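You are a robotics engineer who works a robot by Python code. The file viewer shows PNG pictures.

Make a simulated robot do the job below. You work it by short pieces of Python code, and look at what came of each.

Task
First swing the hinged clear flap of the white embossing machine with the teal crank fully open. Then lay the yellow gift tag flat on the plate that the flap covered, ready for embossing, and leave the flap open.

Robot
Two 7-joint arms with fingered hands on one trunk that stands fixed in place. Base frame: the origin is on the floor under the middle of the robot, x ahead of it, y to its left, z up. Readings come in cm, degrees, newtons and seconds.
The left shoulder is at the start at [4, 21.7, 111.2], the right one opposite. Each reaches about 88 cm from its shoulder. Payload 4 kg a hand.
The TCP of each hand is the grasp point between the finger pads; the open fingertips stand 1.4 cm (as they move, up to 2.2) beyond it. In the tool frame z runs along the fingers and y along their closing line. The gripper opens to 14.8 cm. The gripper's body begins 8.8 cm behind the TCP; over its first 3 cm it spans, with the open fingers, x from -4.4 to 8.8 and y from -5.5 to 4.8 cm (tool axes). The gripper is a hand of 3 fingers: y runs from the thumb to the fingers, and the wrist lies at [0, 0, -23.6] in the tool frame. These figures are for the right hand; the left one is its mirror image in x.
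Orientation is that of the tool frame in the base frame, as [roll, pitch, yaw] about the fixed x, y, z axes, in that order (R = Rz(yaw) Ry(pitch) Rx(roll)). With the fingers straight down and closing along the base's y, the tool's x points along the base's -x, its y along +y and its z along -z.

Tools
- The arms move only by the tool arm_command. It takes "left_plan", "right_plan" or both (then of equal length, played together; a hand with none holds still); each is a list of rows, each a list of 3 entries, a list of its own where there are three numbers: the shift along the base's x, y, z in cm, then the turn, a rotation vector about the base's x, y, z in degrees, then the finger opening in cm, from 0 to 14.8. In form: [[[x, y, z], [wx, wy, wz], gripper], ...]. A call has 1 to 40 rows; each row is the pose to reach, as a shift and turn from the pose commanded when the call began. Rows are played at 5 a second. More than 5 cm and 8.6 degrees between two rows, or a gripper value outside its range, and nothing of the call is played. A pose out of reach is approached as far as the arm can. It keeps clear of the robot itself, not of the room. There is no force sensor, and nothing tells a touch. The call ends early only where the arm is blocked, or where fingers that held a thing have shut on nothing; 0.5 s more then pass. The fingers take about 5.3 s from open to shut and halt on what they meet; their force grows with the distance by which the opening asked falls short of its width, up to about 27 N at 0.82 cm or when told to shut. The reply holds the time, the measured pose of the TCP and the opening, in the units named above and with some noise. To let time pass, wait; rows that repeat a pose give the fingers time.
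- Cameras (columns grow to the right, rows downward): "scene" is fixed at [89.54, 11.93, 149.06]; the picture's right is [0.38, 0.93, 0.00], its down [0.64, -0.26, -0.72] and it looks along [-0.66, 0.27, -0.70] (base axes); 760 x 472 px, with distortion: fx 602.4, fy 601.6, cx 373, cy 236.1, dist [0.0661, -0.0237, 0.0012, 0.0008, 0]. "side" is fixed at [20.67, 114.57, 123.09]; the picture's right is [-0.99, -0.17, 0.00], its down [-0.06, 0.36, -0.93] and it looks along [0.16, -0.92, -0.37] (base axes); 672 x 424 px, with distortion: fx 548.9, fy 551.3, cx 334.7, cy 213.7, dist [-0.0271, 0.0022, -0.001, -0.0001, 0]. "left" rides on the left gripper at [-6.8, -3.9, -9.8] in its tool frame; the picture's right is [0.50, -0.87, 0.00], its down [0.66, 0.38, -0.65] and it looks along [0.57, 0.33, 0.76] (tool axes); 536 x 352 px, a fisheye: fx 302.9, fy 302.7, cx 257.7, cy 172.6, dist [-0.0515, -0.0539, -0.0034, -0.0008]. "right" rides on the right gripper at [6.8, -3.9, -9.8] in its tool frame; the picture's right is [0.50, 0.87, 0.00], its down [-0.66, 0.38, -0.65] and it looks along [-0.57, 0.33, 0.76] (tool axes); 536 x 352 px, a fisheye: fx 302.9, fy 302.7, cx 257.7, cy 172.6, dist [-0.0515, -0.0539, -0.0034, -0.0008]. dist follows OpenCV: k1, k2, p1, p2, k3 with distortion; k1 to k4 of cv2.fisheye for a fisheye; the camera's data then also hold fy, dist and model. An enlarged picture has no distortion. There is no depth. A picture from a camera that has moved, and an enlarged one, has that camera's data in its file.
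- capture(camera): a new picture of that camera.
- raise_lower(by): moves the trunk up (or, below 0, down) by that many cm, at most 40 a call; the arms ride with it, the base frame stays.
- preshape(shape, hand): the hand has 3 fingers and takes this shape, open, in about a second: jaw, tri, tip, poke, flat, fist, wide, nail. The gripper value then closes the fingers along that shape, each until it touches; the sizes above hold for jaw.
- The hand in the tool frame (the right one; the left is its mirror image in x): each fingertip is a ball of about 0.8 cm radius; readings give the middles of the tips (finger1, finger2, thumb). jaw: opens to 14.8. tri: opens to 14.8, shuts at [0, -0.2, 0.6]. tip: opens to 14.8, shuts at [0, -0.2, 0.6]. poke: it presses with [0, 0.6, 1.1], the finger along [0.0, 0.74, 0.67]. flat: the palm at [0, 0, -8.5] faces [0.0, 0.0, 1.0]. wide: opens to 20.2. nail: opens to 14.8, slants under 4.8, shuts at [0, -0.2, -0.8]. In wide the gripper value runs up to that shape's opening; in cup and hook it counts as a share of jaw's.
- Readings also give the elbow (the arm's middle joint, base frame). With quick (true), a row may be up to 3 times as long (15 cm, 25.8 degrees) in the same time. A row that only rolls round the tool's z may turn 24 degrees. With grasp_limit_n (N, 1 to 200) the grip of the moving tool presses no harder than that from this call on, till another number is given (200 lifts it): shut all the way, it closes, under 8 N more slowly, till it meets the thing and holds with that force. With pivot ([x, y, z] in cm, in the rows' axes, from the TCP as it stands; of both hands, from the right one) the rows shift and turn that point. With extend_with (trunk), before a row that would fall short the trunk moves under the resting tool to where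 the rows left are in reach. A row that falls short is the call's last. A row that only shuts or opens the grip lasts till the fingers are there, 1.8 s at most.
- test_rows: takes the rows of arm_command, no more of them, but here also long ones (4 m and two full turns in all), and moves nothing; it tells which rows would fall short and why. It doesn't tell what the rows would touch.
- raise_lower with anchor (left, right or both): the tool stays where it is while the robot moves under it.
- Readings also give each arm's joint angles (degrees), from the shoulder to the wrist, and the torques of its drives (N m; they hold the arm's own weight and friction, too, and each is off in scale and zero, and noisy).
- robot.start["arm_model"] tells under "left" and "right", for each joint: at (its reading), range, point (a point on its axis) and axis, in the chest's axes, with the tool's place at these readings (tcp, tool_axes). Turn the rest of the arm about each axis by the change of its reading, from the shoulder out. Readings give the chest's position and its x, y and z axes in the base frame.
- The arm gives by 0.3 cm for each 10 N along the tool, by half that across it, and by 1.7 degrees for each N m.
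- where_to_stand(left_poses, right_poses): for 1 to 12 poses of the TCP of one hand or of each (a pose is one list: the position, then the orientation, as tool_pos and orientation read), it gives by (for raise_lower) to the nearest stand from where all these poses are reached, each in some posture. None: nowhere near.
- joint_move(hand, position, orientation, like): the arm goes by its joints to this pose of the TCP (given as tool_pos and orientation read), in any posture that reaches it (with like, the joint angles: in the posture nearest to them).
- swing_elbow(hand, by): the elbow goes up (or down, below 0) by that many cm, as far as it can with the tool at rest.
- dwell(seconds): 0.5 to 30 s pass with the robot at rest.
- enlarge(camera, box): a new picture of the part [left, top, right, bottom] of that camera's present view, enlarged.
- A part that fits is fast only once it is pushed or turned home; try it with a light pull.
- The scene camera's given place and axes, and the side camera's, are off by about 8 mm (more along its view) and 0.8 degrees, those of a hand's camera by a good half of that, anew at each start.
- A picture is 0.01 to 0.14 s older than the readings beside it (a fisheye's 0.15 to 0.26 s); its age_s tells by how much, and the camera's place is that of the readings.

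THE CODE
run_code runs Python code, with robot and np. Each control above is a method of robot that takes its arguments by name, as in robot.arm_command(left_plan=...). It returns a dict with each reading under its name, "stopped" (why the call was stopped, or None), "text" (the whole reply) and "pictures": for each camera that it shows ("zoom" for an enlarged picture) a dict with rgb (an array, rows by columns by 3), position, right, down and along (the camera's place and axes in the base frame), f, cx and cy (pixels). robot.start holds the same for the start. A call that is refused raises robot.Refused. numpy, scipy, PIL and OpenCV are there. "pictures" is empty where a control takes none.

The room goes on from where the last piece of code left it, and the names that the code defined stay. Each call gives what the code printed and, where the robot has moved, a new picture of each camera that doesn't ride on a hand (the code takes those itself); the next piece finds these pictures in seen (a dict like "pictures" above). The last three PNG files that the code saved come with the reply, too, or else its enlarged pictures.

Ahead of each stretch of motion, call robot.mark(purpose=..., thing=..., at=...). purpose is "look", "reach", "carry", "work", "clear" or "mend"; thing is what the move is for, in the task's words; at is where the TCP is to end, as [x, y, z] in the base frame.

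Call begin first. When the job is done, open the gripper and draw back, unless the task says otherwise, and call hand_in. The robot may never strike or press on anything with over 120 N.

Request:
begin()

```text
The code runs in /workdir/runs/start0.
t: 0.0
left_tool_pos: [16.48, 58.81, 102.57]
left_orientation: [179.9, 0.0, -180.0]
left_gripper_width: 14.78
left_shape: jaw
left_fingertips: [[-7.05, 4.07, 0.63], [7.12, 4.05, 0.6], [-0.03, -8.15, 0.6]]
left_joint angles: [102.2, 24.8, 65.7, 111.8, 25.7, 129.5, 82.3]
left_joint torques: [10.03, -2.74, -6.42, -0.96, 0.05, 0.0, 0.17]
left_elbow: [35.03, 39.44, 119.03]
right_tool_pos: [44.43, 8.05, 104.01]
right_orientation: [180.0, -0.1, -179.9]
right_gripper_width: 14.78
right_shape: jaw
right_fingertips: [[7.11, 4.11, 0.64], [-7.17, 4.07, 0.61], [0.04, -8.24, 0.51]]
right_joint angles: [108.6, 0.8, -84.4, 83.1, -113.5, 120.8, 133.1]
right_joint torques: [17.54, 2.41, 6.18, -2.09, 0.01, -0.12, -0.06]
right_elbow: [38.59, -18.97, 123.11]
trunk travel left (down, up): [-28.2, 22.4]
chest position: [0.47, 0.24, 111.21]
chest axes: [[1.0, 0.0, -0.0042], [0.0, 1.0, -0.0021], [0.0042, 0.0021, 1.0]]
at 0 s; pictures: scene, side
```

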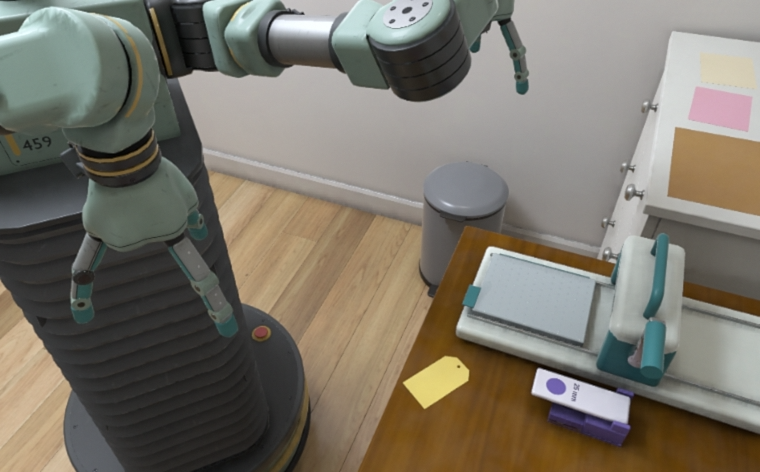

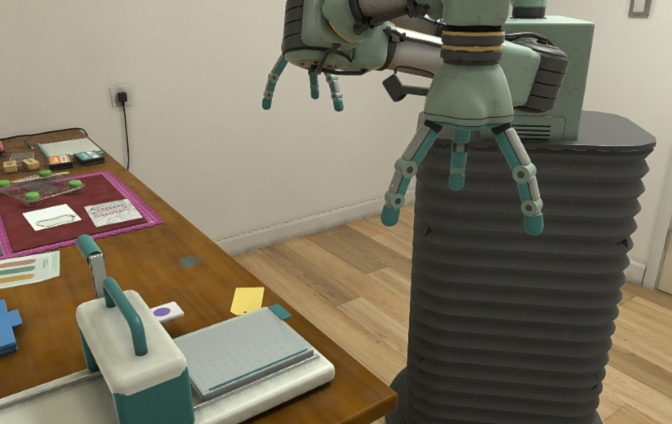

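```python
import cv2, json
from PIL import Image
print(robot.start.keys())
print(robot.start['arm_model'])
for k,v in robot.start['pictures'].items():
    print(k,{a:b for a,b in v.items() if a!='rgb'})
z1=robot.enlarge(camera='scene',box=[440,220,680,400])
z2=robot.enlarge(camera='side',box=[150,270,360,424])
z3=robot.enlarge(camera='scene',box=[380,330,500,420])
for z in (z1,z2,z3):
    print(z['text']); print({a:b for a,b in z['pictures']['zoom'].items() if a!='rgb'}, z['pictures']['zoom']['rgb'].shape)
```

```text
dict_keys(['stopped', 'text', 't', 'left_tool_pos', 'left_orientation', 'left_gripper_width', 'left_shape', 'left_fingertips', 'left_joint angles', 'left_joint torques', 'left_elbow', 'right_tool_pos', 'right_orientation', 'right_gripper_width', 'right_shape', 'right_fingertips', 'right_joint angles', 'right_joint torques', 'right_elbow', 'trunk travel left (down, up)', 'chest position', 'chest axes', 'pictures', 'arm_model'])
{'left': {'at': [102.24, 24.81, 65.74, 111.79, 25.7, 129.54, 82.32], 'range': [[-66.0, 170.0], [-23.0, 147.0], [-147.0, 147.0], [2.0, 144.0], [-164.0, 164.0], [-164.0, 164.0], [-172.0, 172.0]], 'point': [[3.54, 14.41, 0.13], [3.54, 21.42, 0.14], [13.25, 26.01, 2.3], [34.52, 39.22, 8.3], [29.74, 46.75, 11.2], [15.41, 58.32, 15.44], [15.45, 58.34, 9.94]], 'axis': [[0.0, -1.0, -0.0021], [-0.2161, -0.0021, 0.9764], [-0.8862, -0.4192, -0.1971], [-0.0287, -0.375, 0.9266], [0.7582, -0.6122, -0.2243], [0.1123, -0.8602, 0.4975], [-0.0071, -0.0041, 1.0]], 'slides': [False, False, False, False, False, False, False], 'tcp': [15.58, 58.41, -8.13], 'tool_axes': [[-1.0, -0.0001, -0.0071], [-0.0001, 1.0, 0.0041], [0.0071, 0.0041, -1.0]]}, 'right': {'at': [108.62, 0.82, -84.35, 83.14, -113.52, 120.76, 133.14], 'range': [[-66.0, 170.0], [-23.0, 147.0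], [-147.0, 147.0], [2.0, 144.0], [-164.0, 164.0], [-164.0, 164.0], [-172.0, 172.0]], 'point': [[3.54, -14.88, 0.07], [3.54, -21.89, 0.05], [13.91, -22.05, 3.59], [38.04, -19.45, 12.15], [41.72, -11.08, 14.3], [43.51, 7.54, 16.9], [43.54, 7.56, 11.4]], 'axis': [[0.0, -1.0, -0.0021], [0.3231, 0.002, -0.9463], [0.9463, -0.0149, 0.3231], [-0.3229, -0.1004, 0.9411], [0.0948, 0.9859, 0.1377], [-0.5887, 0.6339, -0.5016], [0.0064, 0.0038, -1.0]], 'slides': [False, False, False, False, False, False, False], 'tcp': [43.66, 7.63, -6.66], 'tool_axes': [[-1.0, 0.0002, -0.0065], [0.0002, 1.0, 0.0038], [0.0064, 0.0038, -1.0]]}}
scene {'position': array([ 89.54,  11.93, 149.06]), 'right': array([0.3771, 0.9262, 0.    ]), 'down': array([ 0.6449, -0.2625, -0.7178]), 'along': array([-0.6648,  0.2707, -0.6963]), 'f': 602.4, 'cx': 373.0, 'cy': 236.1, 'fy': 601.6, 'dist': array([ 0.0661, -0.0237,  0.0012,  0.0008,  0.    ]), 'model': 'radial', 'age_s': 0.123}
right {'position': array([ 37.84,   4.11, 113.73]), 'right': array([-0.5006,  0.8657, -0.001 ]), 'down': array([0.6548, 0.3793, 0.6538]), 'along': array([ 0.5664,  0.3266, -0.7567]), 'f': 302.9, 'cx': 257.7, 'cy': 172.6, 'fy': 302.7, 'dist': array([-0.0515, -0.0539, -0.0034, -0.0008]), 'model': 'fisheye', 'age_s': 0.199}
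left {'position': array([ 23.25,  54.86, 112.22]), 'right': array([-0.4995, -0.8663, -0.    ]), 'down': array([-0.6542,  0.3774,  0.6554]), 'along': array([-0.5677,  0.3275, -0.7552]), 'f': 302.9, 'cx': 257.7, 'cy': 172.6, 'fy': 302.7, 'dist': array([-0.0515, -0.0539, -0.0034, -0.0008]), 'model': 'fisheye', 'age_s': 0.186}
side {'position': array([ 20.67, 114.57, 123.09]), 'right': array([-0.9859, -0.1672,  0.    ]), 'down': array([-0.0618,  0.3643, -0.9292]), 'along': array([ 0.1554, -0.9162, -0.3695]), 'f': 548.9, 'cx': 334.7, 'cy': 213.7, 'fy': 551.3, 'dist': array([-0.0271,  0.0022, -0.001 , -0.0001,  0.    ]), 'model': 'radial', 'age_s': 0.103}
2.64 times; it has an f, cx and cy of its own
{'position': array([ 89.54,  11.93, 149.06]), 'right': array([0.3771, 0.9262, 0.    ]), 'down': array([ 0.6449, -0.2625, -0.7178]), 'along': array([-0.6648,  0.2707, -0.6963]), 'f': 1588.8, 'cx': -106.2, 'cy': 42.5, 'age_s': 0.123} (473, 760, 3)
2.72 times; it has an f, cx and cy of its own
{'position': array([ 20.67, 114.57, 123.09]), 'right': array([-0.9859, -0.1672,  0.    ]), 'down': array([-0.0618,  0.3643, -0.9292]), 'along': array([ 0.1554, -0.9162, -0.3695]), 'f': 1495.4, 'cx': 554.8, 'cy': -152.8, 'age_s': 0.103} (422, 672, 3)
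5.29 times; it has an f, cx and cy of its own
{'position': array([ 89.54,  11.93, 149.06]), 'right': array([0.3771, 0.9262, 0.    ]), 'down': array([ 0.6449, -0.2625, -0.7178]), 'along': array([-0.6648,  0.2707, -0.6963]), 'f': 3184.7, 'cx': 27.8, 'cy': -494.3, 'age_s': 0.123} (473, 760, 3)
at 0 s; pictures: 002_zoom.png, 003_zoom.png, 004_zoom.png
```

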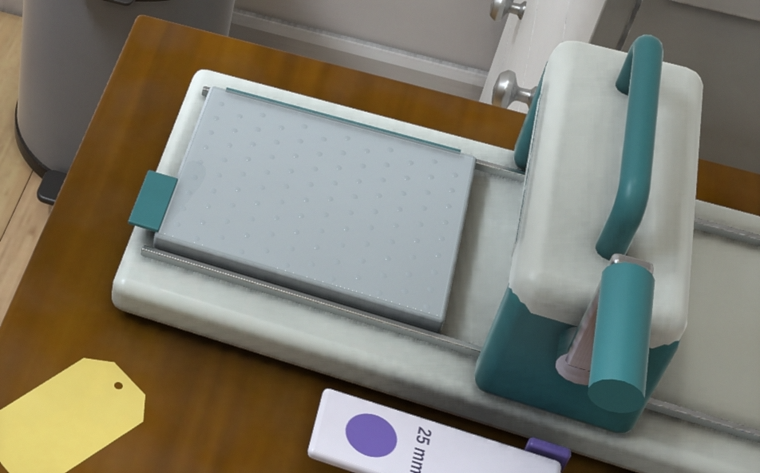

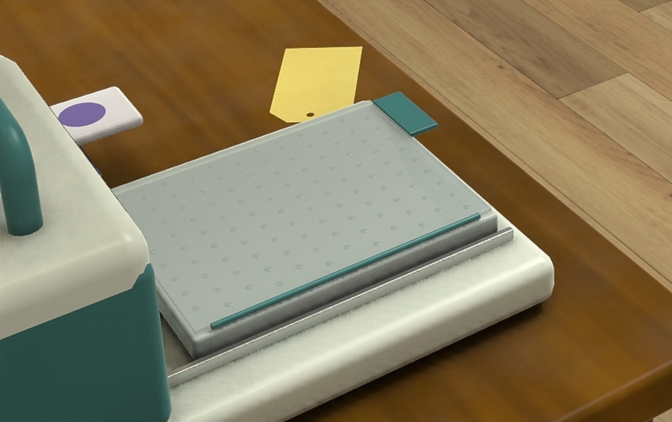

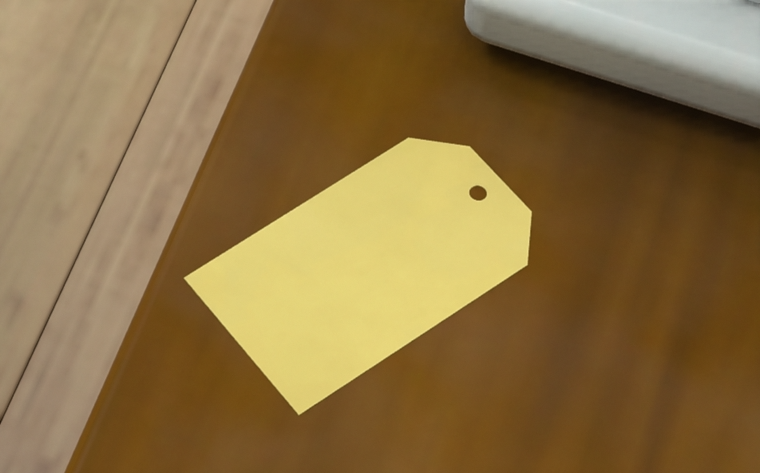

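```python
from scipy.spatial.transform import Rotation as Rot
def ray(p,uv):
    u,v=uv
    fx=p['f']; fy=p.get('fy',fx)
    K=np.array([[fx,0,p['cx']],[0,fy,p['cy']],[0,0,1.]])
    pt=np.array([[[u,v]]],float)
    if 'dist' in p and p.get('model')=='fisheye':
        xy=cv2.fisheye.undistortPoints(pt,K,np.array(p['dist'],float))[0,0]
    elif 'dist' in p:
        xy=cv2.undistortPoints(pt,K,np.array(p['dist'],float))[0,0]
    else:
        xy=np.array([(u-p['cx'])/fx,(v-p['cy'])/fy])
    d=xy[0]*np.array(p['right'])+xy[1]*np.array(p['down'])+np.array(p['along'])
    return np.array(p['position'],float), d/np.linalg.norm(d)
def proj(p,X):
    X=np.atleast_2d(np.array(X,float))-np.array(p['position'])
    c=np.stack([X@np.array(p['right']),X@np.array(p['down']),X@np.array(p['along'])],1)
    fx=p['f']; fy=p.get('fy',fx)
    K=np.array([[fx,0,p['cx']],[0,fy,p['cy']],[0,0,1.]])
    if 'dist' in p and p.get('model')=='fisheye':
        return cv2.fisheye.projectPoints(c[None],np.zeros(3),np.zeros(3),K,np.array(p['dist'],float))[0][0]
    d=np.array(p['dist'],float) if 'dist' in p else np.zeros(5)
    return cv2.projectPoints(c,np.zeros(3),np.zeros(3),K,d)[0][:,0]
def tri(*obs):
    A=np.zeros((3,3));b=np.zeros(3);rs=[]
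    for p,uv in obs:
        o,d=ray(p,uv);M=np.eye(3)-np.outer(d,d);A+=M;b+=M@o;rs.append((o,M))
    X=np.linalg.solve(A,b)
    return X.round(2),[round(float(np.linalg.norm(M@(X-o))),2) for o,M in rs]
def onz(p,uv,z):
    o,d=ray(p,uv);return (o+d*(z-o[2])/d[2]).round(2)
Z1,Z2,Z3=[z['pictures']['zoom'] for z in (z1,z2,z3)]
print('tag hole',tri((Z3,(478,193)),(Z2,(310,114.5))))
print('tag c1',tri((Z3,(184,278)),(Z2,(362.5,46))))
print('tag c2',tri((Z3,(299,414.5)),(Z2,(286,48))))
print('tab outer -y',tri((Z1,(129,222)),(Z2,(400,91.5))))
print('tab outer +y',tri((Z1,(149,170.5)),(Z2,(438,124))))
print('tab inner +y',tri((Z1,(178,178)),(Z2,(411,133))))
print('tab inner -y',tri((Z1,(158,229)),(Z2,(373,100))))
print('hinge a',tri((Z1,(227,90)),(Z2,(479,216))))
print('hinge b',tri((Z1,(460,151)),(Z2,(212,326))))
za=robot.enlarge(camera='scene',box=[445,235,545,335])
zb=robot.enlarge(camera='side',box=[245,295,345,385])
zc=robot.enlarge(camera='side',box=[160,330,270,410])
```

```text
tag hole (array([48.21, 41.62, 75.39]), [0.46, 0.46])
tag c1 (array([47.53, 33.13, 75.34]), [0.51, 0.51])
tag c2 (array([52.34, 34.19, 75.35]), [0.52, 0.52])
tab outer -y (array([41.42, 45.45, 79.91]), [0.4, 0.4])
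tab outer +y (array([38.52, 48.34, 79.94]), [0.37, 0.37])
tab inner +y (array([39.7 , 49.56, 80.02]), [0.38, 0.38])
tab inner -y (array([42.58, 46.67, 80.  ]), [0.37, 0.37])
hinge a (array([34.61, 55.89, 79.91]), [0.33, 0.33])
hinge b (array([44.23, 65.73, 80.1 ]), [0.33, 0.33])
at 0 s; pictures: 005_zoom.png, 006_zoom.png, 007_zoom.png
```

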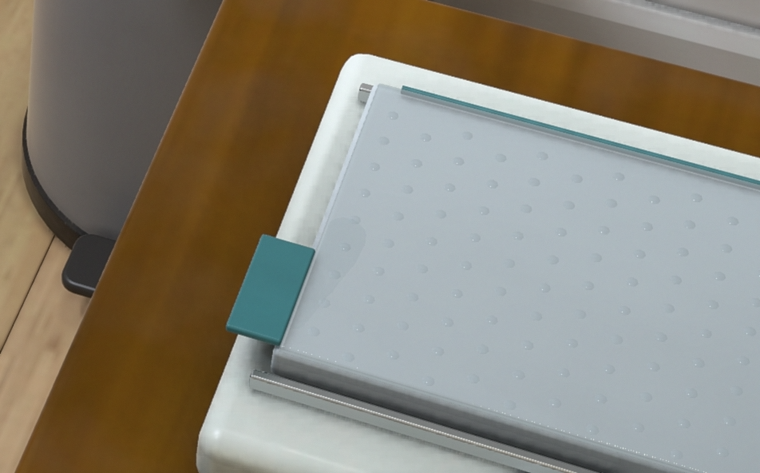

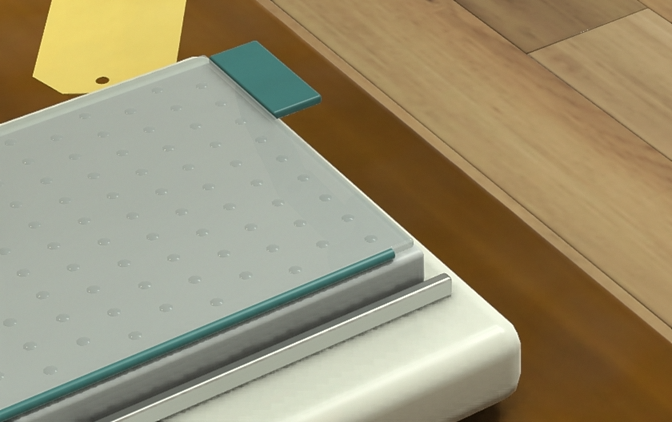

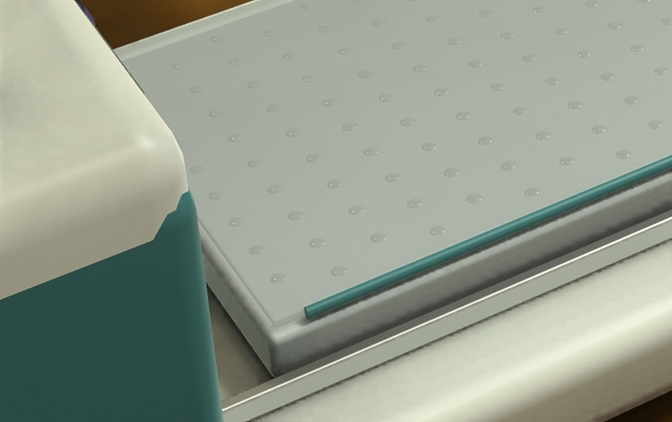

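```python
ZA,ZB,ZC=[z['pictures']['zoom'] for z in (za,zb,zc)]
S0=robot.start['pictures']['scene'];D0=robot.start['pictures']['side']
print('table edge',onz(Z3,(272,0),75.35),onz(Z3,(66,472),75.35),'corner',onz(Z1,(139,16),75.35), onz(Z1,(480,103),75.35), onz(S0,(359,471),75.35))
print('side: table edge',onz(Z2,(320,0),75.35),onz(Z2,(671,291),75.35),onz(D0,(397,397),75.35),onz(D0,(88,137),75.35))
print('tag',[onz(Z3,p,75.35) for p in [(184,278),(299,414.5),(528,264),(532,211),(470,146),(408,138)]])
print('flap corners',[onz(Z1,p,80) for p in [(211,88),(476,155),(444,320),(154,235)]])
print('flap corner tri', tri((ZA,(377,85)),(ZB,(414,243))), tri((ZA,(274,346)),(ZB,(203,56))))
print('rail end',tri((ZA,(361,85)),(ZB,(451,278))))
print('base corner',tri((ZA,(353,55)),(ZB,(512,328))))
l=robot.capture(camera='left');r=robot.capture(camera='right')
Image.fromarray(l['pictures']['left']['rgb']).save('l.png');Image.fromarray(r['pictures']['right']['rgb']).save('r.png')
```

```text
table edge [40.65 39.4  75.35] [52.08 28.23 75.35] corner [23.04 56.96 75.35] [38.5  73.29 75.35] [57.41 23.13 75.35]
side: table edge [51.91 26.92 75.35] [25.14 53.82 75.35] [22.24 57.44 75.35] [142.08 -62.98  75.35]
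tag [array([48.05, 33.31, 75.35]), array([52.84, 34.4 , 75.35]), array([51.12, 41.99, 75.35]), array([49.7 , 42.89, 75.35]), array([47.21, 42.32, 75.35]), array([46.33, 40.85, 75.35])]
flap corners [array([34.53, 55.1 , 80.  ]), array([45.08, 66.61, 80.  ]), array([54.11, 57.79, 80.  ]), array([43.26, 46.37, 80.  ])]
flap corner tri (array([34.09, 55.22, 79.9 ]), [0.28, 0.28]) (array([42.77, 46.48, 79.9 ]), [0.26, 0.26])
rail end (array([33.04, 55.33, 78.9 ]), [0.32, 0.32])
base corner (array([31.1 , 56.28, 78.17]), [0.29, 0.29])
at 0 s; pictures: l.png, r.png
```

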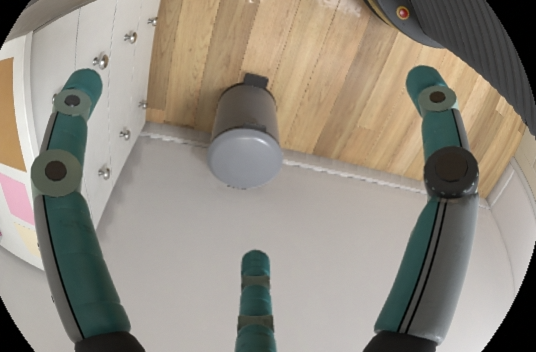

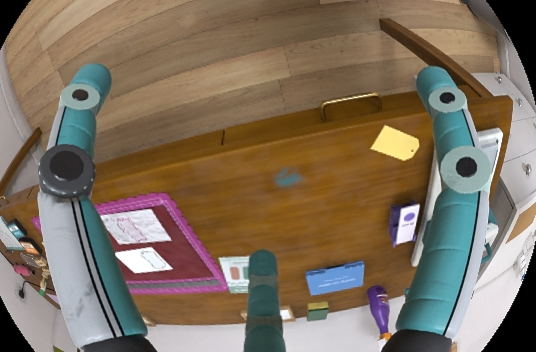

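```python
L0=l['pictures']['left'];R0=r['pictures']['right']
def Rm(o): return Rot.from_euler('xyz',o,degrees=True).as_matrix()
def tips(rd,h):
    return np.array(rd[h+'_tool_pos'])+np.array(rd[h+'_fingertips'])@Rm(rd[h+'_orientation']).T
def zoom_at(cam,base,X,half=40):
    u,v=proj(base,X)[0]; H,W=base['rgb'].shape[:2]
    hw=half*W/H
    u=min(max(u,hw),W-hw);v=min(max(v,half),H-half)
    return robot.enlarge(camera=cam,box=[int(u-hw),int(v-half),int(u+hw),int(v+half)])['pictures']['zoom']
def crop(p,X,rad=0.8,s=70,k=2):
    u,v=proj(p,X)[0]
    d=(np.array(X)-p['position'])@p['along']
    M=np.array([[k,0,-(round(u)-s)*k],[0,k,-(round(v)-s)*k]],float)
    im=cv2.warpAffine(p['rgb'],M,(2*s*k,2*s*k),flags=cv2.INTER_CUBIC)
    if rad: cv2.circle(im,(int((u-round(u)+s)*k),int((v-round(v)+s)*k)),int(rad*p['f']/d*k),(255,0,0),1)
    cv2.putText(im,f"{round(u)-s},{round(v)-s}",(2,12),0,0.45,(255,255,0),1)
    return im
st=robot.start
tipz={};ims=[]
for cam,base in (('scene',S0),('side',D0)):
    for h in ('left','right'):
        for i,X in enumerate(tips(st,h)):
            u,v=proj(base,X)[0]
            p=zoom_at(cam,base,X,39 if cam=='scene' else 35)
            tipz[cam,h,i]=(p,X)
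            ims.append(crop(p,X,s=70,k=2))
            print(cam,h,i,X.round(2),round(u),round(v))
Image.fromarray(np.vstack([np.hstack(ims[i:i+3]) for i in range(0,12,3)])).save('tips.png')
print(l.keys())
```

```text
scene left 0 [ 23.53  62.88 101.95] 523 88
scene left 1 [  9.36  62.86 101.98] 476 46
scene left 2 [ 16.51  50.66 101.96] 428 82
scene right 0 [ 37.31  12.15 103.38] 196 228
scene right 1 [ 51.59  12.13 103.39] 223 324
scene right 2 [ 44.4   -0.19 103.5 ] 78 307
side left 0 [ 23.53  62.88 101.95] 392 220
side left 1 [  9.36  62.86 101.98] 537 229
side left 2 [ 16.51  50.66 101.96] 458 185
side right 0 [ 37.31  12.15 103.38] 338 107
side right 1 [ 51.59  12.13 103.39] 266 105
side right 2 [ 44.4   -0.19 103.5 ] 315 95
dict_keys(['stopped', 'text', 'taken', 'pictures'])
at 0 s; pictures: tips.png
```

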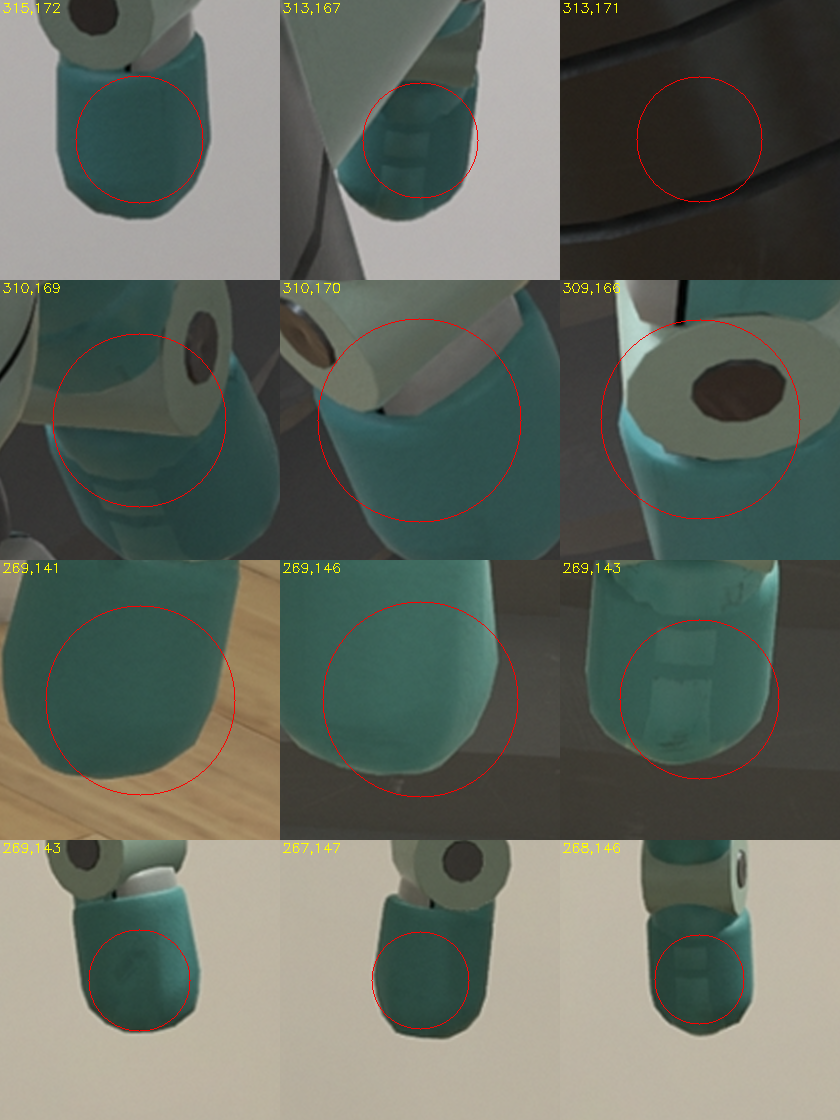

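```python
H1=robot.enlarge(camera='side',box=[330,50,630,240])['pictures']['zoom']
T1=robot.enlarge(camera='side',box=[200,270,312,340])['pictures']['zoom']
RZ=robot.enlarge(camera='right',box=[310,70,520,208])['pictures']['zoom']
print({a:b for a,b in RZ.items() if a!='rgb'},RZ['rgb'].shape)
```

```text
{'position': array([ 37.84,   4.11, 113.73]), 'right': array([-0.5006,  0.8657, -0.001 ]), 'down': array([0.6548, 0.3793, 0.6538]), 'along': array([ 0.5664,  0.3266, -0.7567]), 'f': 338.8, 'cx': -59.7, 'cy': 351.1, 'age_s': 0.199} (536, 536, 3)
at 0 s; pictures: 022_zoom.png, 023_zoom.png, 024_zoom.png
```

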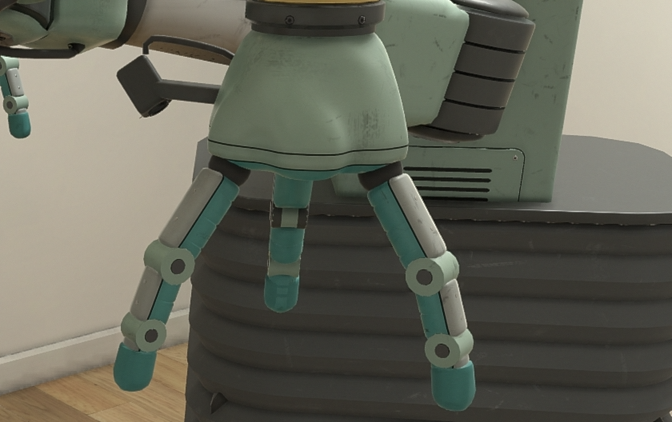

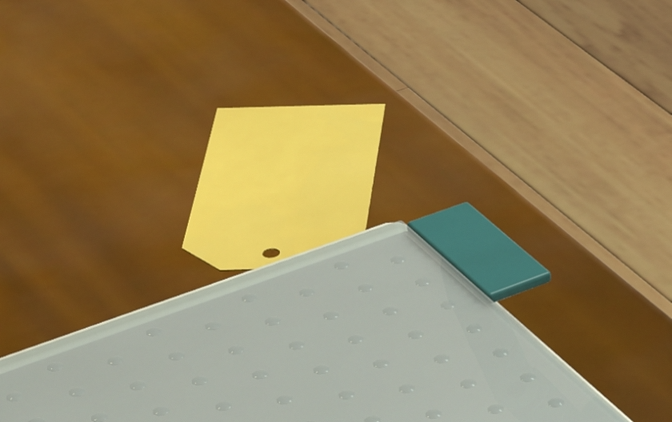

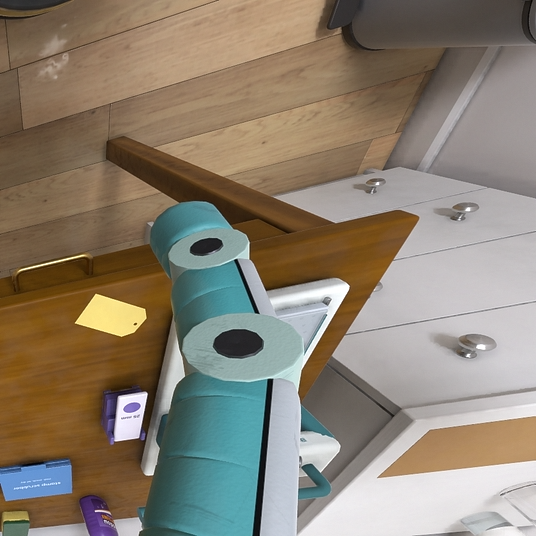

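```python
RA=robot.enlarge(camera='right',box=[355,105,435,170])['pictures']['zoom']
RB=robot.enlarge(camera='right',box=[310,80,410,146])['pictures']['zoom']
RC=robot.enlarge(camera='right',box=[465,85,525,175])['pictures']['zoom']
for p in (RA,RB,RC): print(p['f'],p['cx'],p['cy'],p['rgb'].shape)
```

```text
1446.7 -484.9 469.0 (536, 536, 3)
1293.0 -226.7 557.5 (536, 536, 3)
586.0 -507.3 434.9 (536, 536, 3)
at 0 s; pictures: 025_zoom.png, 026_zoom.png, 027_zoom.png
```

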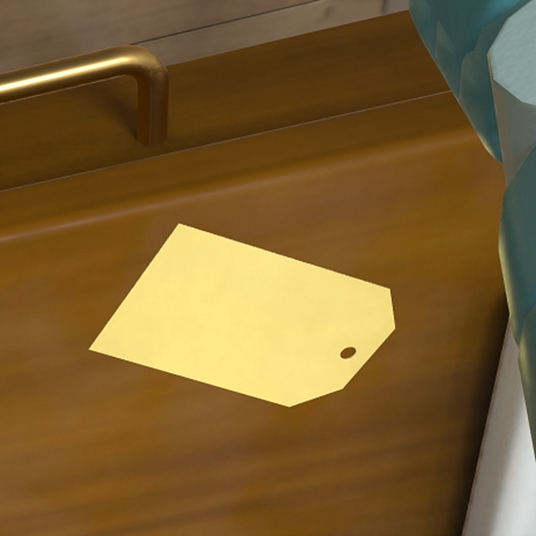

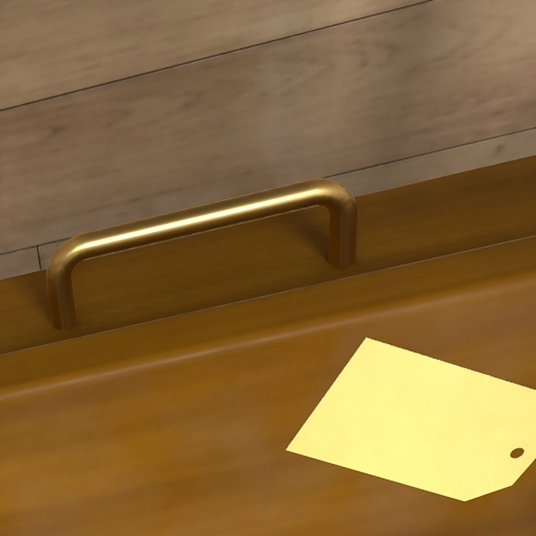

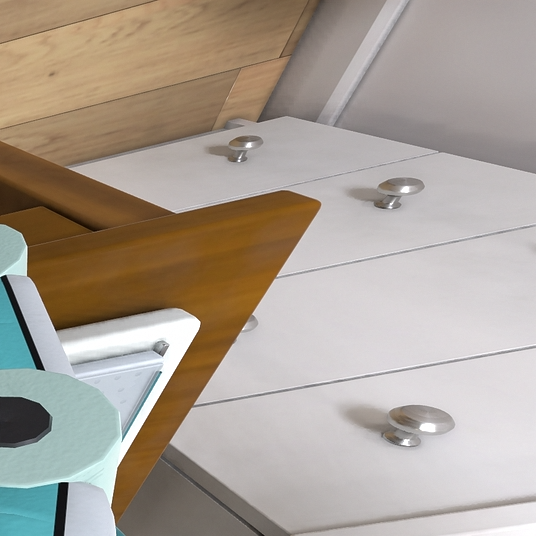

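```python
guess={('scene','left',0):(315+133/2,172+146/2),('scene','left',1):(313+123/2,167+155/2),
('scene','right',0):(310+178/2,169+195/2),('scene','right',1):(310+185/2,170+215/2),('scene','right',2):(309+195/2,166+255/2),
('side','left',0):(269+108/2,141+118/2),('side','left',1):(269+100/2,146+112/2),('side','left',2):(269+120/2,143+118/2),
('side','right',0):(269+140/2,143+141/2),('side','right',1):(267+151/2,147+148/2),('side','right',2):(268+141/2,146+147/2)}
ims=[]
for k,uv in guess.items():
    p,X=tipz[k]; d=(X-p['position'])@p['along']
    im=p['rgb'].copy(); cv2.circle(im,(int(uv[0]*16),int(uv[1]*16)),int(0.9*p['f']/d*16),(255,0,0),1,cv2.LINE_AA,4)
    u,v=int(uv[0]),int(uv[1]); ims.append(cv2.resize(im[v-90:v+90,u-90:u+90],(270,270),interpolation=cv2.INTER_CUBIC))
ims.append(ims[0]*0)
Image.fromarray(np.vstack([np.hstack(ims[i:i+4]) for i in range(0,12,4)])).save('tips.png')
```

```text
at 0 s; pictures: tips.png
```

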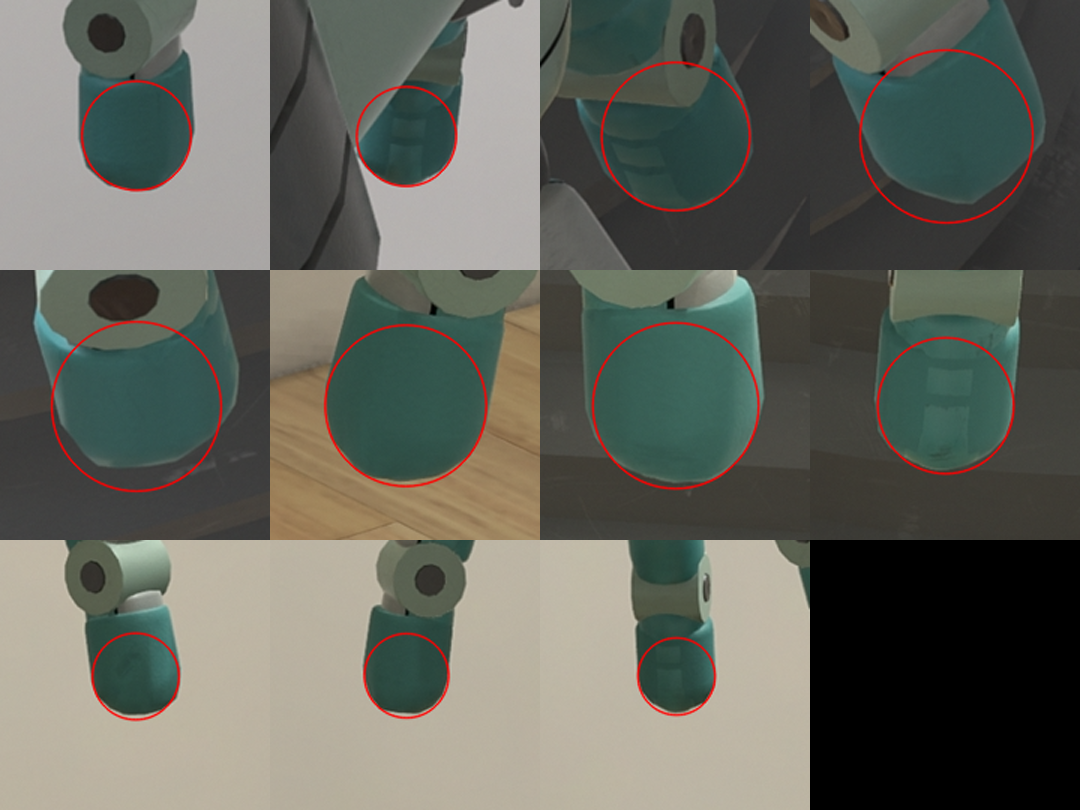

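```python
from scipy.optimize import least_squares
adj={('scene','right',0):(-2,-2),('scene','right',1):(2,-12),('scene','right',2):(4,-13),('side','left',0):(0,-2),('side','left',1):(-1,-2),('side','left',2):(0,-1),('side','right',0):(0,-2),('side','right',1):(0,-2),('side','right',2):(0,-1)}
KN=[]  # known-point observations (cam,pic,uv,X,sigma cm)
for k,uv in guess.items():
    p,X=tipz[k]; KN.append((k[0],p,np.array(uv)+np.array(adj.get(k,(0,0))),X,0.12))
OB=[] # (name,cam,pic,uv,sigma)
def ob(cam,p,d,s=0.05):
    for n,uv in d.items(): OB.append((n,cam,p,uv,s))
ob('scene',Z3,dict(c1=(184,278),c2=(299,414.5),c3=(528,264),c4=(532,211),c5=(470,146),c6=(408,138),hole=(478,193)))
ob('side',T1,dict(c1=(385,103.5),c2=(217,108),c3=(182,247.5),c4=(221,270),hole=(271,253)))
ob('right',RA,dict(c1=(179,223.5),c2=(89,349),c3=(290,406.5),c4=(342.5,389),c5=(395,328),c6=(390,288.5),hole=(348,352.5)),0.08)
ob('scene',ZA,dict(tom=(226,327),top=(263,235),tip=(315,249),tim=(279,341),ha=(403,90),rail=(361,85)))
ob('side',T1,dict(tom=(467,202),top=(551,273),tip=(494,294),tim=(409,222)))
ob('side',ZB,dict(ha=(393,255),rail=(451,278)))
ob('scene',Z1,dict(hb=(460,151)),0.1); ob('side',ZC,dict(hb=(308,312)),0.1)
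CAMS=['scene','side','left','right']
CAL={c:np.zeros(6) for c in CAMS}
def fix(cam,p,cal=None):
    c=(cal or CAL)[cam]
    B=np.stack([p['right'],p['down'],p['along']],1)
    B2=B@Rot.from_rotvec(c[:3],degrees=True).as_matrix()
    q=dict(p);q['position']=np.array(p['position'])+B@c[3:];q['right'],q['down'],q['along']=B2.T
    return q
def camray(p,uv):
    o,d=ray(p,uv);B=np.stack([p['right'],p['down'],p['along']],1);return o,B,np.linalg.solve(B,d)
FLAT=[['c1','c2','c3','c4','c5','c6','hole'],['tom','top','tip','tim'],['ha','hb']]
def BA():
    global CAL,P
    names=[n for n in dict.fromkeys(o[0] for o in OB) if sum(o[0]==n for o in OB)>1]
    X0=[tri(*[(o[2],o[3]) for o in OB if o[0]==n])[0] for n in names]
    pre=[(names.index(o[0]),CAMS.index(o[1]),camray(o[2],o[3]),None,o[4]) for o in OB if o[0] in names]+[(-1,CAMS.index(k[0]),camray(k[1],k[2]),k[3],k[4]) for k in KN]
    sig=np.array([[.5,.5,.5,.45,.45,.8]]*2+[[.3,.3,.3,.25,.25,.4]]*2)
    def res(x):
        C=x[:24].reshape(4,6);Xs=x[24:].reshape(-1,3);out=[(C/sig).ravel()]
        Rs=Rot.from_rotvec(C[:,:3],degrees=True).as_matrix()
        for i,c,(o,B,dc),X,s in pre:
            if i>=0:X=Xs[i]
            d=B@Rs[c]@dc;v=X-(o+B@C[c,3:]);out.append((v-d*(v@d)/(d@d))/s)
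        for g in FLAT:
            z=np.array([Xs[names.index(n),2] for n in g if n in names]);out.append((z-z.mean())/0.03)
        return np.concatenate(out)
    s=least_squares(res,np.concatenate([np.zeros(24),np.ravel(X0)]))
    cov=np.linalg.inv(s.jac.T@s.jac);sd=np.sqrt(np.diag(cov))[24:].reshape(-1,3)
    CAL={c:s.x[6*i:6*i+6] for i,c in enumerate(CAMS)};P={n:s.x[24+3*i:27+3*i] for i,n in enumerate(names)}
    print('rms',np.sqrt(np.mean(s.fun**2)).round(2),'max',np.abs(s.fun).max().round(2));print({c:v.round(2).tolist() for c,v in CAL.items()})
    for i,n in enumerate(names): print(n,P[n].round(2),'ab',T(P[n]),'sd',sd[i].round(2))
q=np.sqrt(.5);AB=np.array([[q,-q,0],[q,q,0],[0,0,1]])
def T(X): return (np.array(X)@AB).round(2)
def Bs(X): return np.array(X,float)@AB.T
BA()
zt=np.mean([P[n][2] for n in FLAT[0]])
print('edge',T(onz(fix('scene',Z3),(272,0),zt-.15)),T(onz(fix('scene',Z3),(66,472),zt-.15)),T(onz(fix('scene',ZA),(222,0),zt-.15)),T(onz(fix('side',T1),(286,0),zt-.1)),T(onz(fix('side',T1),(671,319),zt-.1)),T(onz(fix('right',RA),(0,241),zt-.1)))
def ona(p,uv,a):
    o,d=ray(p,uv);o=o@AB;d=d@AB;return (o+d*(a-o[0])/d[0]).round(2)
print('table lower edge',ona(fix('right',RB),(300,282),56.3),'handle',[ona(fix('right',RB),(335,192),a) for a in (53,54,55)],[ona(fix('right',RB),(342,262),a) for a in (56.5,57.5,58.5)])
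```

```text
rms 0.3 max 1.63
{'scene': [0.21, -0.1, 0.81, -0.15, -0.04, -0.15], 'side': [-0.02, -0.19, 0.31, 0.21, 0.16, -0.97], 'left': [0.0, 0.0, 0.0, 0.0, 0.0, -0.0], 'right': [0.25, -0.0, -0.1, -0.05, -0.22, -0.12]}
c1 [47.45 32.96 75.18] ab [ 56.86 -10.25  75.18] sd [0.11 0.1  0.12]
c2 [52.31 34.   75.18] ab [ 61.03 -12.95  75.18] sd [0.11 0.1  0.12]
c3 [50.67 41.61 75.18] ab [65.25 -6.4  75.18] sd [0.11 0.11 0.12]
c4 [49.25 42.52 75.18] ab [64.89 -4.75 75.18] sd [0.11 0.11 0.12]
c5 [46.73 41.98 75.18] ab [62.73 -3.36 75.18] sd [0.12 0.11 0.12]
c6 [45.81 40.54 75.18] ab [61.06 -3.73 75.18] sd [0.12 0.11 0.12]
hole [48.16 41.46 75.18] ab [63.37 -4.74 75.18] sd [0.11 0.11 0.12]
tom [41.35 45.34 79.74] ab [61.3   2.82 79.74] sd [0.1 0.1 0.1]
top [38.44 48.28 79.74] ab [61.32  6.96 79.74] sd [0.1  0.11 0.1 ]
tip [39.59 49.49 79.75] ab [62.99  7.   79.75] sd [0.1  0.11 0.1 ]
tim [42.52 46.56 79.75] ab [62.99  2.86 79.75] sd [0.1  0.11 0.1 ]
ha [34.47 55.92 79.64] ab [63.91 15.16 79.64] sd [0.1  0.12 0.11]
rail [32.91 55.35 78.62] ab [62.41 15.87 78.62] sd [0.1  0.12 0.11]
hb [44.26 65.73 79.65] ab [77.78 15.18 79.65] sd [0.13 0.17 0.11]
edge [55.97 -0.54 75.03] [ 56.02 -16.63  75.03] [56.   21.91 75.03] [ 56.12 -18.15  75.08] [56.2   4.31 75.08] [ 56.2  -15.53  75.08]
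table lower edge [ 56.3  -11.42  71.74] handle [array([ 53.  , -10.28,  71.83]), array([54.  , -9.71, 70.06]), array([55.  , -9.13, 68.28])] [array([56.5 , -9.64, 70.73]), array([57.5 , -9.11, 69.15]), array([58.5 , -8.59, 67.56])]
at 0 s; pictures: none, as the robot has not moved
```

```python
AM=robot.start['arm_model']['left']
def FK(qd,rd=st,am=AM):
    R=np.eye(3);t=np.zeros(3);pts=[]
    for i in range(7):
        p=np.array(am['point'][i]);ax=np.array(am['axis'][i]);ax=ax/np.linalg.norm(ax)
        pts.append(R@p+t)
        Ri=Rot.from_rotvec(ax*np.radians(qd[i]-am['at'][i])).as_matrix()
        t=t+R@(p-Ri@p);R=R@Ri
    C=np.array(rd['chest axes']).T;c=np.array(rd['chest position'])
    return C@(R@np.array(am['tcp'])+t)+c, C@R@np.array(am['tool_axes']).T, np.array(pts)@C.T+c
print(FK(AM['at']))
def ori(tilt,yaw=0,roll=0):
    # fingers along table's +a turned by yaw, tilted down, two fingers below and thumb on top
    R0_=np.array([[0,0,1.],[-1,0,0],[0,-1,0]])
    return Rot.from_euler('z',45+yaw,degrees=True).as_matrix()@Rot.from_euler('y',tilt,degrees=True).as_matrix()@R0_@Rot.from_euler('z',roll,degrees=True).as_matrix()
def eul(R): return Rot.from_matrix(R).as_euler('xyz',degrees=True).round(2).tolist()
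lo,hi=np.array(AM['range']).T
def IK(p,R,q0,w=0.003,rd=st):
    def f(x):
        a,b,_=FK(x,rd);return np.concatenate([a-p,Rot.from_matrix(b@R.T).as_rotvec()*30,w*(x-q0)])
    s=least_squares(f,np.clip(q0,lo+1,hi-1),bounds=(lo,hi));return s.x,np.linalg.norm(s.fun[:6])
rng=np.random.default_rng(0)
pt=Bs([55,7,82]);Rt=ori(15)
sols=[]
for i in range(40):
    x,e=IK(pt,Rt,rng.uniform(lo,hi))
    if e<.1: sols.append(x)
for x in sorted(sols,key=lambda x:x[2]): print(x.round(0),'elbow',FK(x)[2][3].round(0))
rv=Rot.from_matrix(Rt@Rm(st['left_orientation']).T).as_rotvec(degrees=True);print(rv,np.linalg.norm(rv))
t=robot.test_rows(left_plan=[[(pt-np.array(st['left_tool_pos'])).tolist(),rv.tolist(),6]]);print(t)
print('base front',[T(onz(fix('scene',ZA),uv,77.6)) for uv in [(345,62),(198,432)]], 'side',T(onz(fix('side',ZB),(470,290),77.8)))
print('knob',tri((fix('scene',S0),(633,191)),(fix('right',RC),(420,418))),tri((fix('scene',S0),(646,107)),(fix('right',RC),(420,418))))
```

```text
(array([ 16.015854,  58.632927, 102.891903]), array([[-1.00002982e+00, -8.27800000e-05,  2.90000000e-03],
       [-1.14910000e-04,  1.00000861e+00,  2.00000000e-03],
       [-2.89979000e-03,  2.00042000e-03, -1.00003843e+00]]), array([[  4.010546,  14.650273, 111.294871],
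       [  4.010588,  21.660294, 111.29015 ],
       [ 13.72966 ,  26.25483 , 113.399729],
       [ 35.02486 ,  39.47743 , 119.282654],
       [ 30.25704 ,  47.01352 , 122.186917],
       [ 15.944848,  58.592424, 126.462806],
       [ 15.961748,  58.600874, 120.962596]]))
[ 19.  66. -75. 142.  70. 164.  35.] elbow [10. 54. 95.]
[ 18.  66. -75. 142.  70. 164.  34.] elbow [10. 54. 95.]
[ 16.  66. -72. 142.  73. 161.  36.] elbow [10. 54. 95.]
[   2.   62.  -54.  142.   20. -147.  -21.] elbow [ 6. 53. 92.]
[   2.   62.  -54.  142.   20. -146.  -21.] elbow [ 6. 53. 92.]
[ -8.  58. -41. 142.  87. 136.  43.] elbow [ 3. 52. 90.]
[-11.  56. -37. 142.  89. 132.  43.] elbow [ 2. 51. 89.]
[ -12.   55.  -34.  142.    4. -130.  -43.] elbow [ 2. 51. 89.]
[ -15.   52.  -29.  142.    0. -125.  -50.] elbow [ 0. 49. 88.]
[-24.  30.  -6. 142. -15. -97. -84.] elbow [-6. 40. 81.]
[ -20.   -5.   20.  142.  -13.  -62. -135.] elbow [-6. 19. 76.]
[ -10.  -23.   37.  142.    5.  -52. -170.] elbow [ 0.  9. 77.]
[ 170.  123.  142.  142.    7. -133.  -39.] elbow [ 3. 51. 90.]
[170. 123. 142. 142.  89. 133.  43.] elbow [ 3. 51. 90.]
[  72.  -23.  143.  142.   79. -107.  108.] elbow [36.  9. 98.]
[  72.  -23.  143.  142.   79. -107.  108.] elbow [36.  9. 98.]
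[167. 126. 147. 142.  91. 129.  43.] elbow [ 1. 50. 89.]
[  75.  -19.  147.  142.   82. -112.  106.] elbow [ 37.  11. 100.]
[  75.  -19.  147.  142.   82. -112.  106.] elbow [ 37.  11. 100.]
[-35.41168784 -85.49137704 111.21344569] 144.67616834194703
{'stopped': None, 'text': 'left hand would fall short: row 1 (row 1: joint 4 at its end (1 is at the shoulder); short by 14.2 cm and 68.0 degrees; another posture of the arm reaches the last pose; with extend_with the robot looks for a place from which the rows are in reach)\nleft fingertips at the last pose, as now bent (base frame): [[28.4, 48.4, 78.0], [38.5, 38.4, 78.0], [35.7, 45.7, 89.9]]', 'left hand would fall short': 'row 1 (row 1: joint 4 at its end (1 is at the shoulder); short by 14.2 cm and 68.0 degrees; another posture of the arm reaches the last pose; with extend_with the robot looks for a place from which the rows are in reach)', 'left fingertips at the last pose, as now bent (base frame)': [[28.4, 48.4, 78.0], [38.5, 38.4, 78.0], [35.7, 45.7, 89.9]], 'pictures': {}}
base front [array([61.46, 17.8 , 77.6 ]), array([61.36,  0.19, 77.6 ])] side [61.67 15.72 77.8 ]
knob (array([24.39, 92.75, 72.6 ]), [0.2, 0.2]) (array([22.47, 90.83, 81.68]), [8.08, 8.08])
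at 0 s; pictures: scene, side
```

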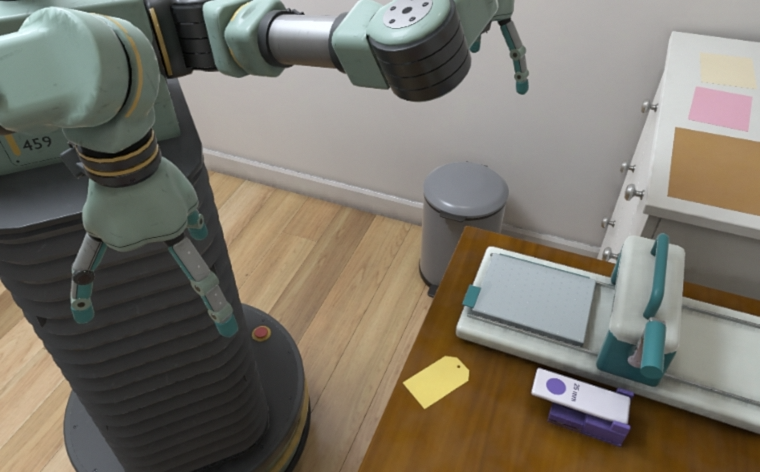

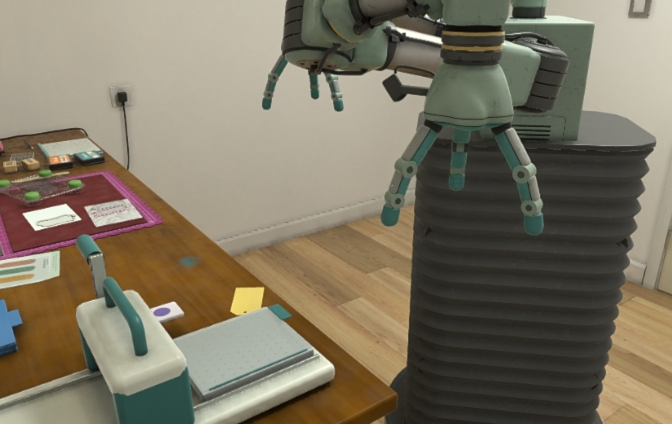

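```python
keys=dict(A=([55,7,83],ori(15)),B=([61.6,7,80.2],ori(12)),C=([64,17,92],ori(12)),D=([64,22,88],ori(12)),E=([56,17,92],ori(12)),
F=([61,-8,77],ori(50,45)),G=([58,-5,77],ori(50,-13)),H=([49,-5,75.2],ori(0)),I=([53.5,-5,75.2],ori(0)),J=([66,8.5,82],ori(22)))
print(robot.where_to_stand(left_poses=[Bs(p).tolist()+eul(R) for p,R in keys.values()])['text'])
for up in (14,18):
    rd=dict(st);rd['chest position']=np.array(st['chest position'])+[0,0,up]
    for q0 in ([-8,45,-30,120,87,110,43],[-10,45,-30,120,0,-110,-50]):
        print('up',up,q0);x=np.array(q0,float)
        for n,(p,R) in keys.items():
            x,e=IK(Bs(p),R,x,rd=rd);print(' ',n,x.round(0),round(e,2),'elbow',FK(x,rd)[2][3].round(0))
```

```text
by: None
up 14 [-8, 45, -30, 120, 87, 110, 43]
  A [-16.  45. -37. 117.  94. 107.  70.] 0.0 elbow [-1. 46. 98.]
  B [ -9.  46. -39. 103. 100.  96.  83.] 0.0 elbow [ 2. 47. 98.]
  C [-22.  77. -36. 123. 108. 108.  91.] 0.0 elbow [  3.  57. 115.]
  D [-26.  77. -40. 114. 106. 103. 105.] 0.0 elbow [  2.  57. 115.]
  E [-33.  69. -33. 133.  91. 121.  78.] 0.0 elbow [ -2.  55. 112.]
  F [ 28.  19. -29.  78. 117. 139.  52.] 0.0 elbow [23. 32. 95.]
  G [  3.  40. -29. 112. 151.  92.  44.] 0.0 elbow [ 8. 44. 97.]
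  H [ -2.  19. -50.  80.  66. 111.  80.] 0.0 elbow [ 5. 31. 90.]
  I [  2.  22. -50.  77.  72. 107.  83.] 0.0 elbow [ 7. 33. 91.]
  J [ -2.  59. -43. 108. 123.  93.  84.] 0.0 elbow [  6.  52. 104.]
up 14 [-10, 45, -30, 120, 0, -110, -50]
  A [ -15.   45.  -39.  118.  -17. -108.  -41.] 0.0 elbow [-1. 46. 99.]
  B [ -7.  47. -41. 103. -20. -98. -37.] 0.0 elbow [ 3. 47. 99.]
  C [ -27.   74.  -28.  123.   -5. -105.  -23.] 0.0 elbow [  1.  56. 114.]
  D [ -32.   75.  -31.  114.  -12. -100.  -14.] 0.0 elbow [  0.  56. 114.]
  E [ -35.   67.  -29.  133.   -9. -118.  -23.] 0.0 elbow [ -3.  55. 111.]
  F [  24.   11.  -15.   78.   24. -133.  -37.] 0.0 elbow [21. 28. 94.]
  G [  7.  45. -37. 112.  28. -92. -74.] 0.0 elbow [10. 46. 99.]
  H [   1.   21.  -57.   80.  -33. -119.  -23.] 0.0 elbow [ 7. 32. 90.]
  I [   5.   24.  -57.   77.  -31. -114.  -23.] 0.0 elbow [ 9. 34. 91.]
  J [  4.  61. -51. 108.   1. -96. -35.] 0.0 elbow [  7.  52. 106.]
up 18 [-8, 45, -30, 120, 87, 110, 43]
  A [-14.  42. -40. 109.  94. 102.  77.] 0.0 elbow [ -1.  45. 101.]
  B [ -7.  42. -41.  93.  99.  92.  90.] 0.0 elbow [  3.  45. 101.]
  C [-20.  70. -37. 116. 107. 103.  94.] 0.0 elbow [  1.  55. 115.]
  D [-24.  70. -40. 106. 104.  98. 107.] 0.0 elbow [  0.  55. 115.]
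  E [-31.  63. -34. 125.  91. 113.  83.] 0.0 elbow [ -3.  53. 113.]
  F [ 26.  15. -27.  70. 122. 125.  61.] 0.0 elbow [22. 30. 99.]
  G [  3.  39. -32. 104. 151.  84.  51.] 0.0 elbow [  8.  43. 100.]
  H [  2.  16. -55.  66.  68. 113.  88.] 0.0 elbow [ 7. 30. 94.]
  I [  6.  19. -55.  63.  74. 108.  93.] 0.0 elbow [ 9. 31. 94.]
  J [  2.  56. -50. 100. 121.  90.  91.] 0.0 elbow [  7.  51. 107.]
up 18 [-10, 45, -30, 120, 0, -110, -50]
  A [ -13.   43.  -42.  109.  -21. -104.  -37.] 0.0 elbow [ -0.  45. 101.]
  B [ -5.  44. -44.  93. -24. -94. -33.] 0.0 elbow [  4.  45. 101.]
  C [ -23.   69.  -33.  116.  -11. -101.  -25.] 0.0 elbow [  1.  55. 115.]
  D [-27.  68. -36. 106. -18. -96. -15.] 0.0 elbow [ -1.  55. 115.]
  E [ -31.   63.  -33.  125.  -15. -113.  -24.] 0.0 elbow [ -3.  53. 112.]
  F [  24.   11.  -18.   70.   20. -122.  -38.] 0.0 elbow [21. 28. 98.]
  G [  8.  44. -42. 104.  22. -85. -73.] 0.0 elbow [ 10.  46. 102.]
  H [   3.   17.  -58.   66.  -34. -115.  -16.] 0.0 elbow [ 8. 30. 94.]
  I [   7.   19.  -58.   63.  -33. -111.  -16.] 0.0 elbow [10. 31. 94.]
  J [  6.  57. -56. 100.  -4. -92. -32.] 0.0 elbow [  8.  51. 108.]
at 0 s; pictures: scene, side
```

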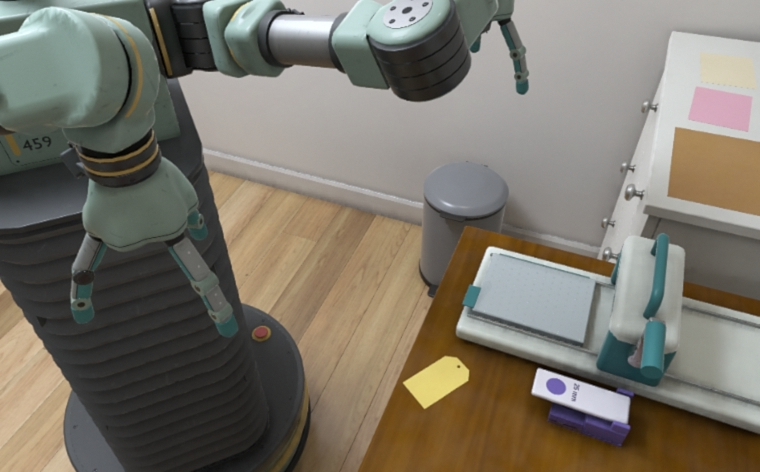

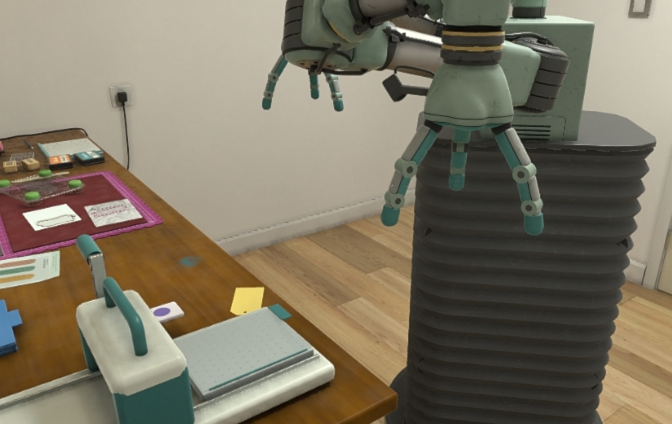

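```python
rd=dict(st);rd['chest position']=np.array(st['chest position'])+[0,0,14]
pA=Bs([52,7,84]);RA_=ori(12)
qA,e=IK(pA,RA_,np.array([-16,45,-37,117,94,107,70.]),rd=rd);print(qA.round(0),e)
for s in np.linspace(0,1,11):
    x=np.array(AM['at'])*(1-s)+qA*s;a,b,c=FK(x,rd);print(round(s,1),'tcp',a.round(0),T(a).round(0),'z',b[:,2].round(2),'elbow',c[3].round(0),'wrist',c[5].round(0))
```

```text
[-19.  41. -37. 119.  85. 109.  67.] 0.0003703447767184272
0.0 tcp [ 16.  59. 117.] [ 53.  30. 117.] z [ 0.  0. -1.] elbow [ 35.  39. 133.] wrist [ 16.  59. 140.]
0.1 tcp [ 13.  62. 120.] [ 53.  35. 120.] z [-0.25  0.23 -0.94] elbow [ 36.  40. 127.] wrist [ 19.  56. 142.]
0.2 tcp [ 12.  64. 124.] [ 54.  37. 124.] z [-0.47  0.44 -0.77] elbow [ 35.  41. 121.] wrist [ 23.  54. 143.]
0.3 tcp [ 14.  65. 129.] [ 56.  36. 129.] z [-0.6   0.62 -0.5 ] elbow [ 33.  41. 115.] wrist [ 28.  50. 141.]
0.4 tcp [ 19.  65. 132.] [ 59.  32. 132.] z [-0.61  0.76 -0.2 ] elbow [ 30.  42. 109.] wrist [ 34.  47. 137.]
0.5 tcp [ 26.  63. 132.] [ 63.  26. 132.] z [-0.49  0.87  0.09] elbow [ 26.  42. 105.] wrist [ 38.  43. 130.]
0.6 tcp [ 34.  60. 128.] [ 66.  19. 128.] z [-0.25  0.92  0.3 ] elbow [ 21.  43. 101.] wrist [ 40.  39. 121.]
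0.7 tcp [ 40.  57. 121.] [ 68.  12. 121.] z [0.05 0.92 0.38] elbow [16. 43. 98.] wrist [ 38.  35. 112.]
0.8 tcp [ 42.  52. 109.] [ 67.   7. 109.] z [0.36 0.88 0.31] elbow [ 9. 43. 96.] wrist [ 34.  31. 102.]
0.9 tcp [40. 47. 96.] [61.  5. 96.] z [0.59 0.8  0.1 ] elbow [ 3. 44. 96.] wrist [26. 28. 94.]
1.0 tcp [32. 42. 84.] [52.  7. 84.] z [ 0.69  0.69 -0.21] elbow [-3. 44. 97.] wrist [16. 25. 89.]
at 0 s; pictures: none, as the robot has not moved
```

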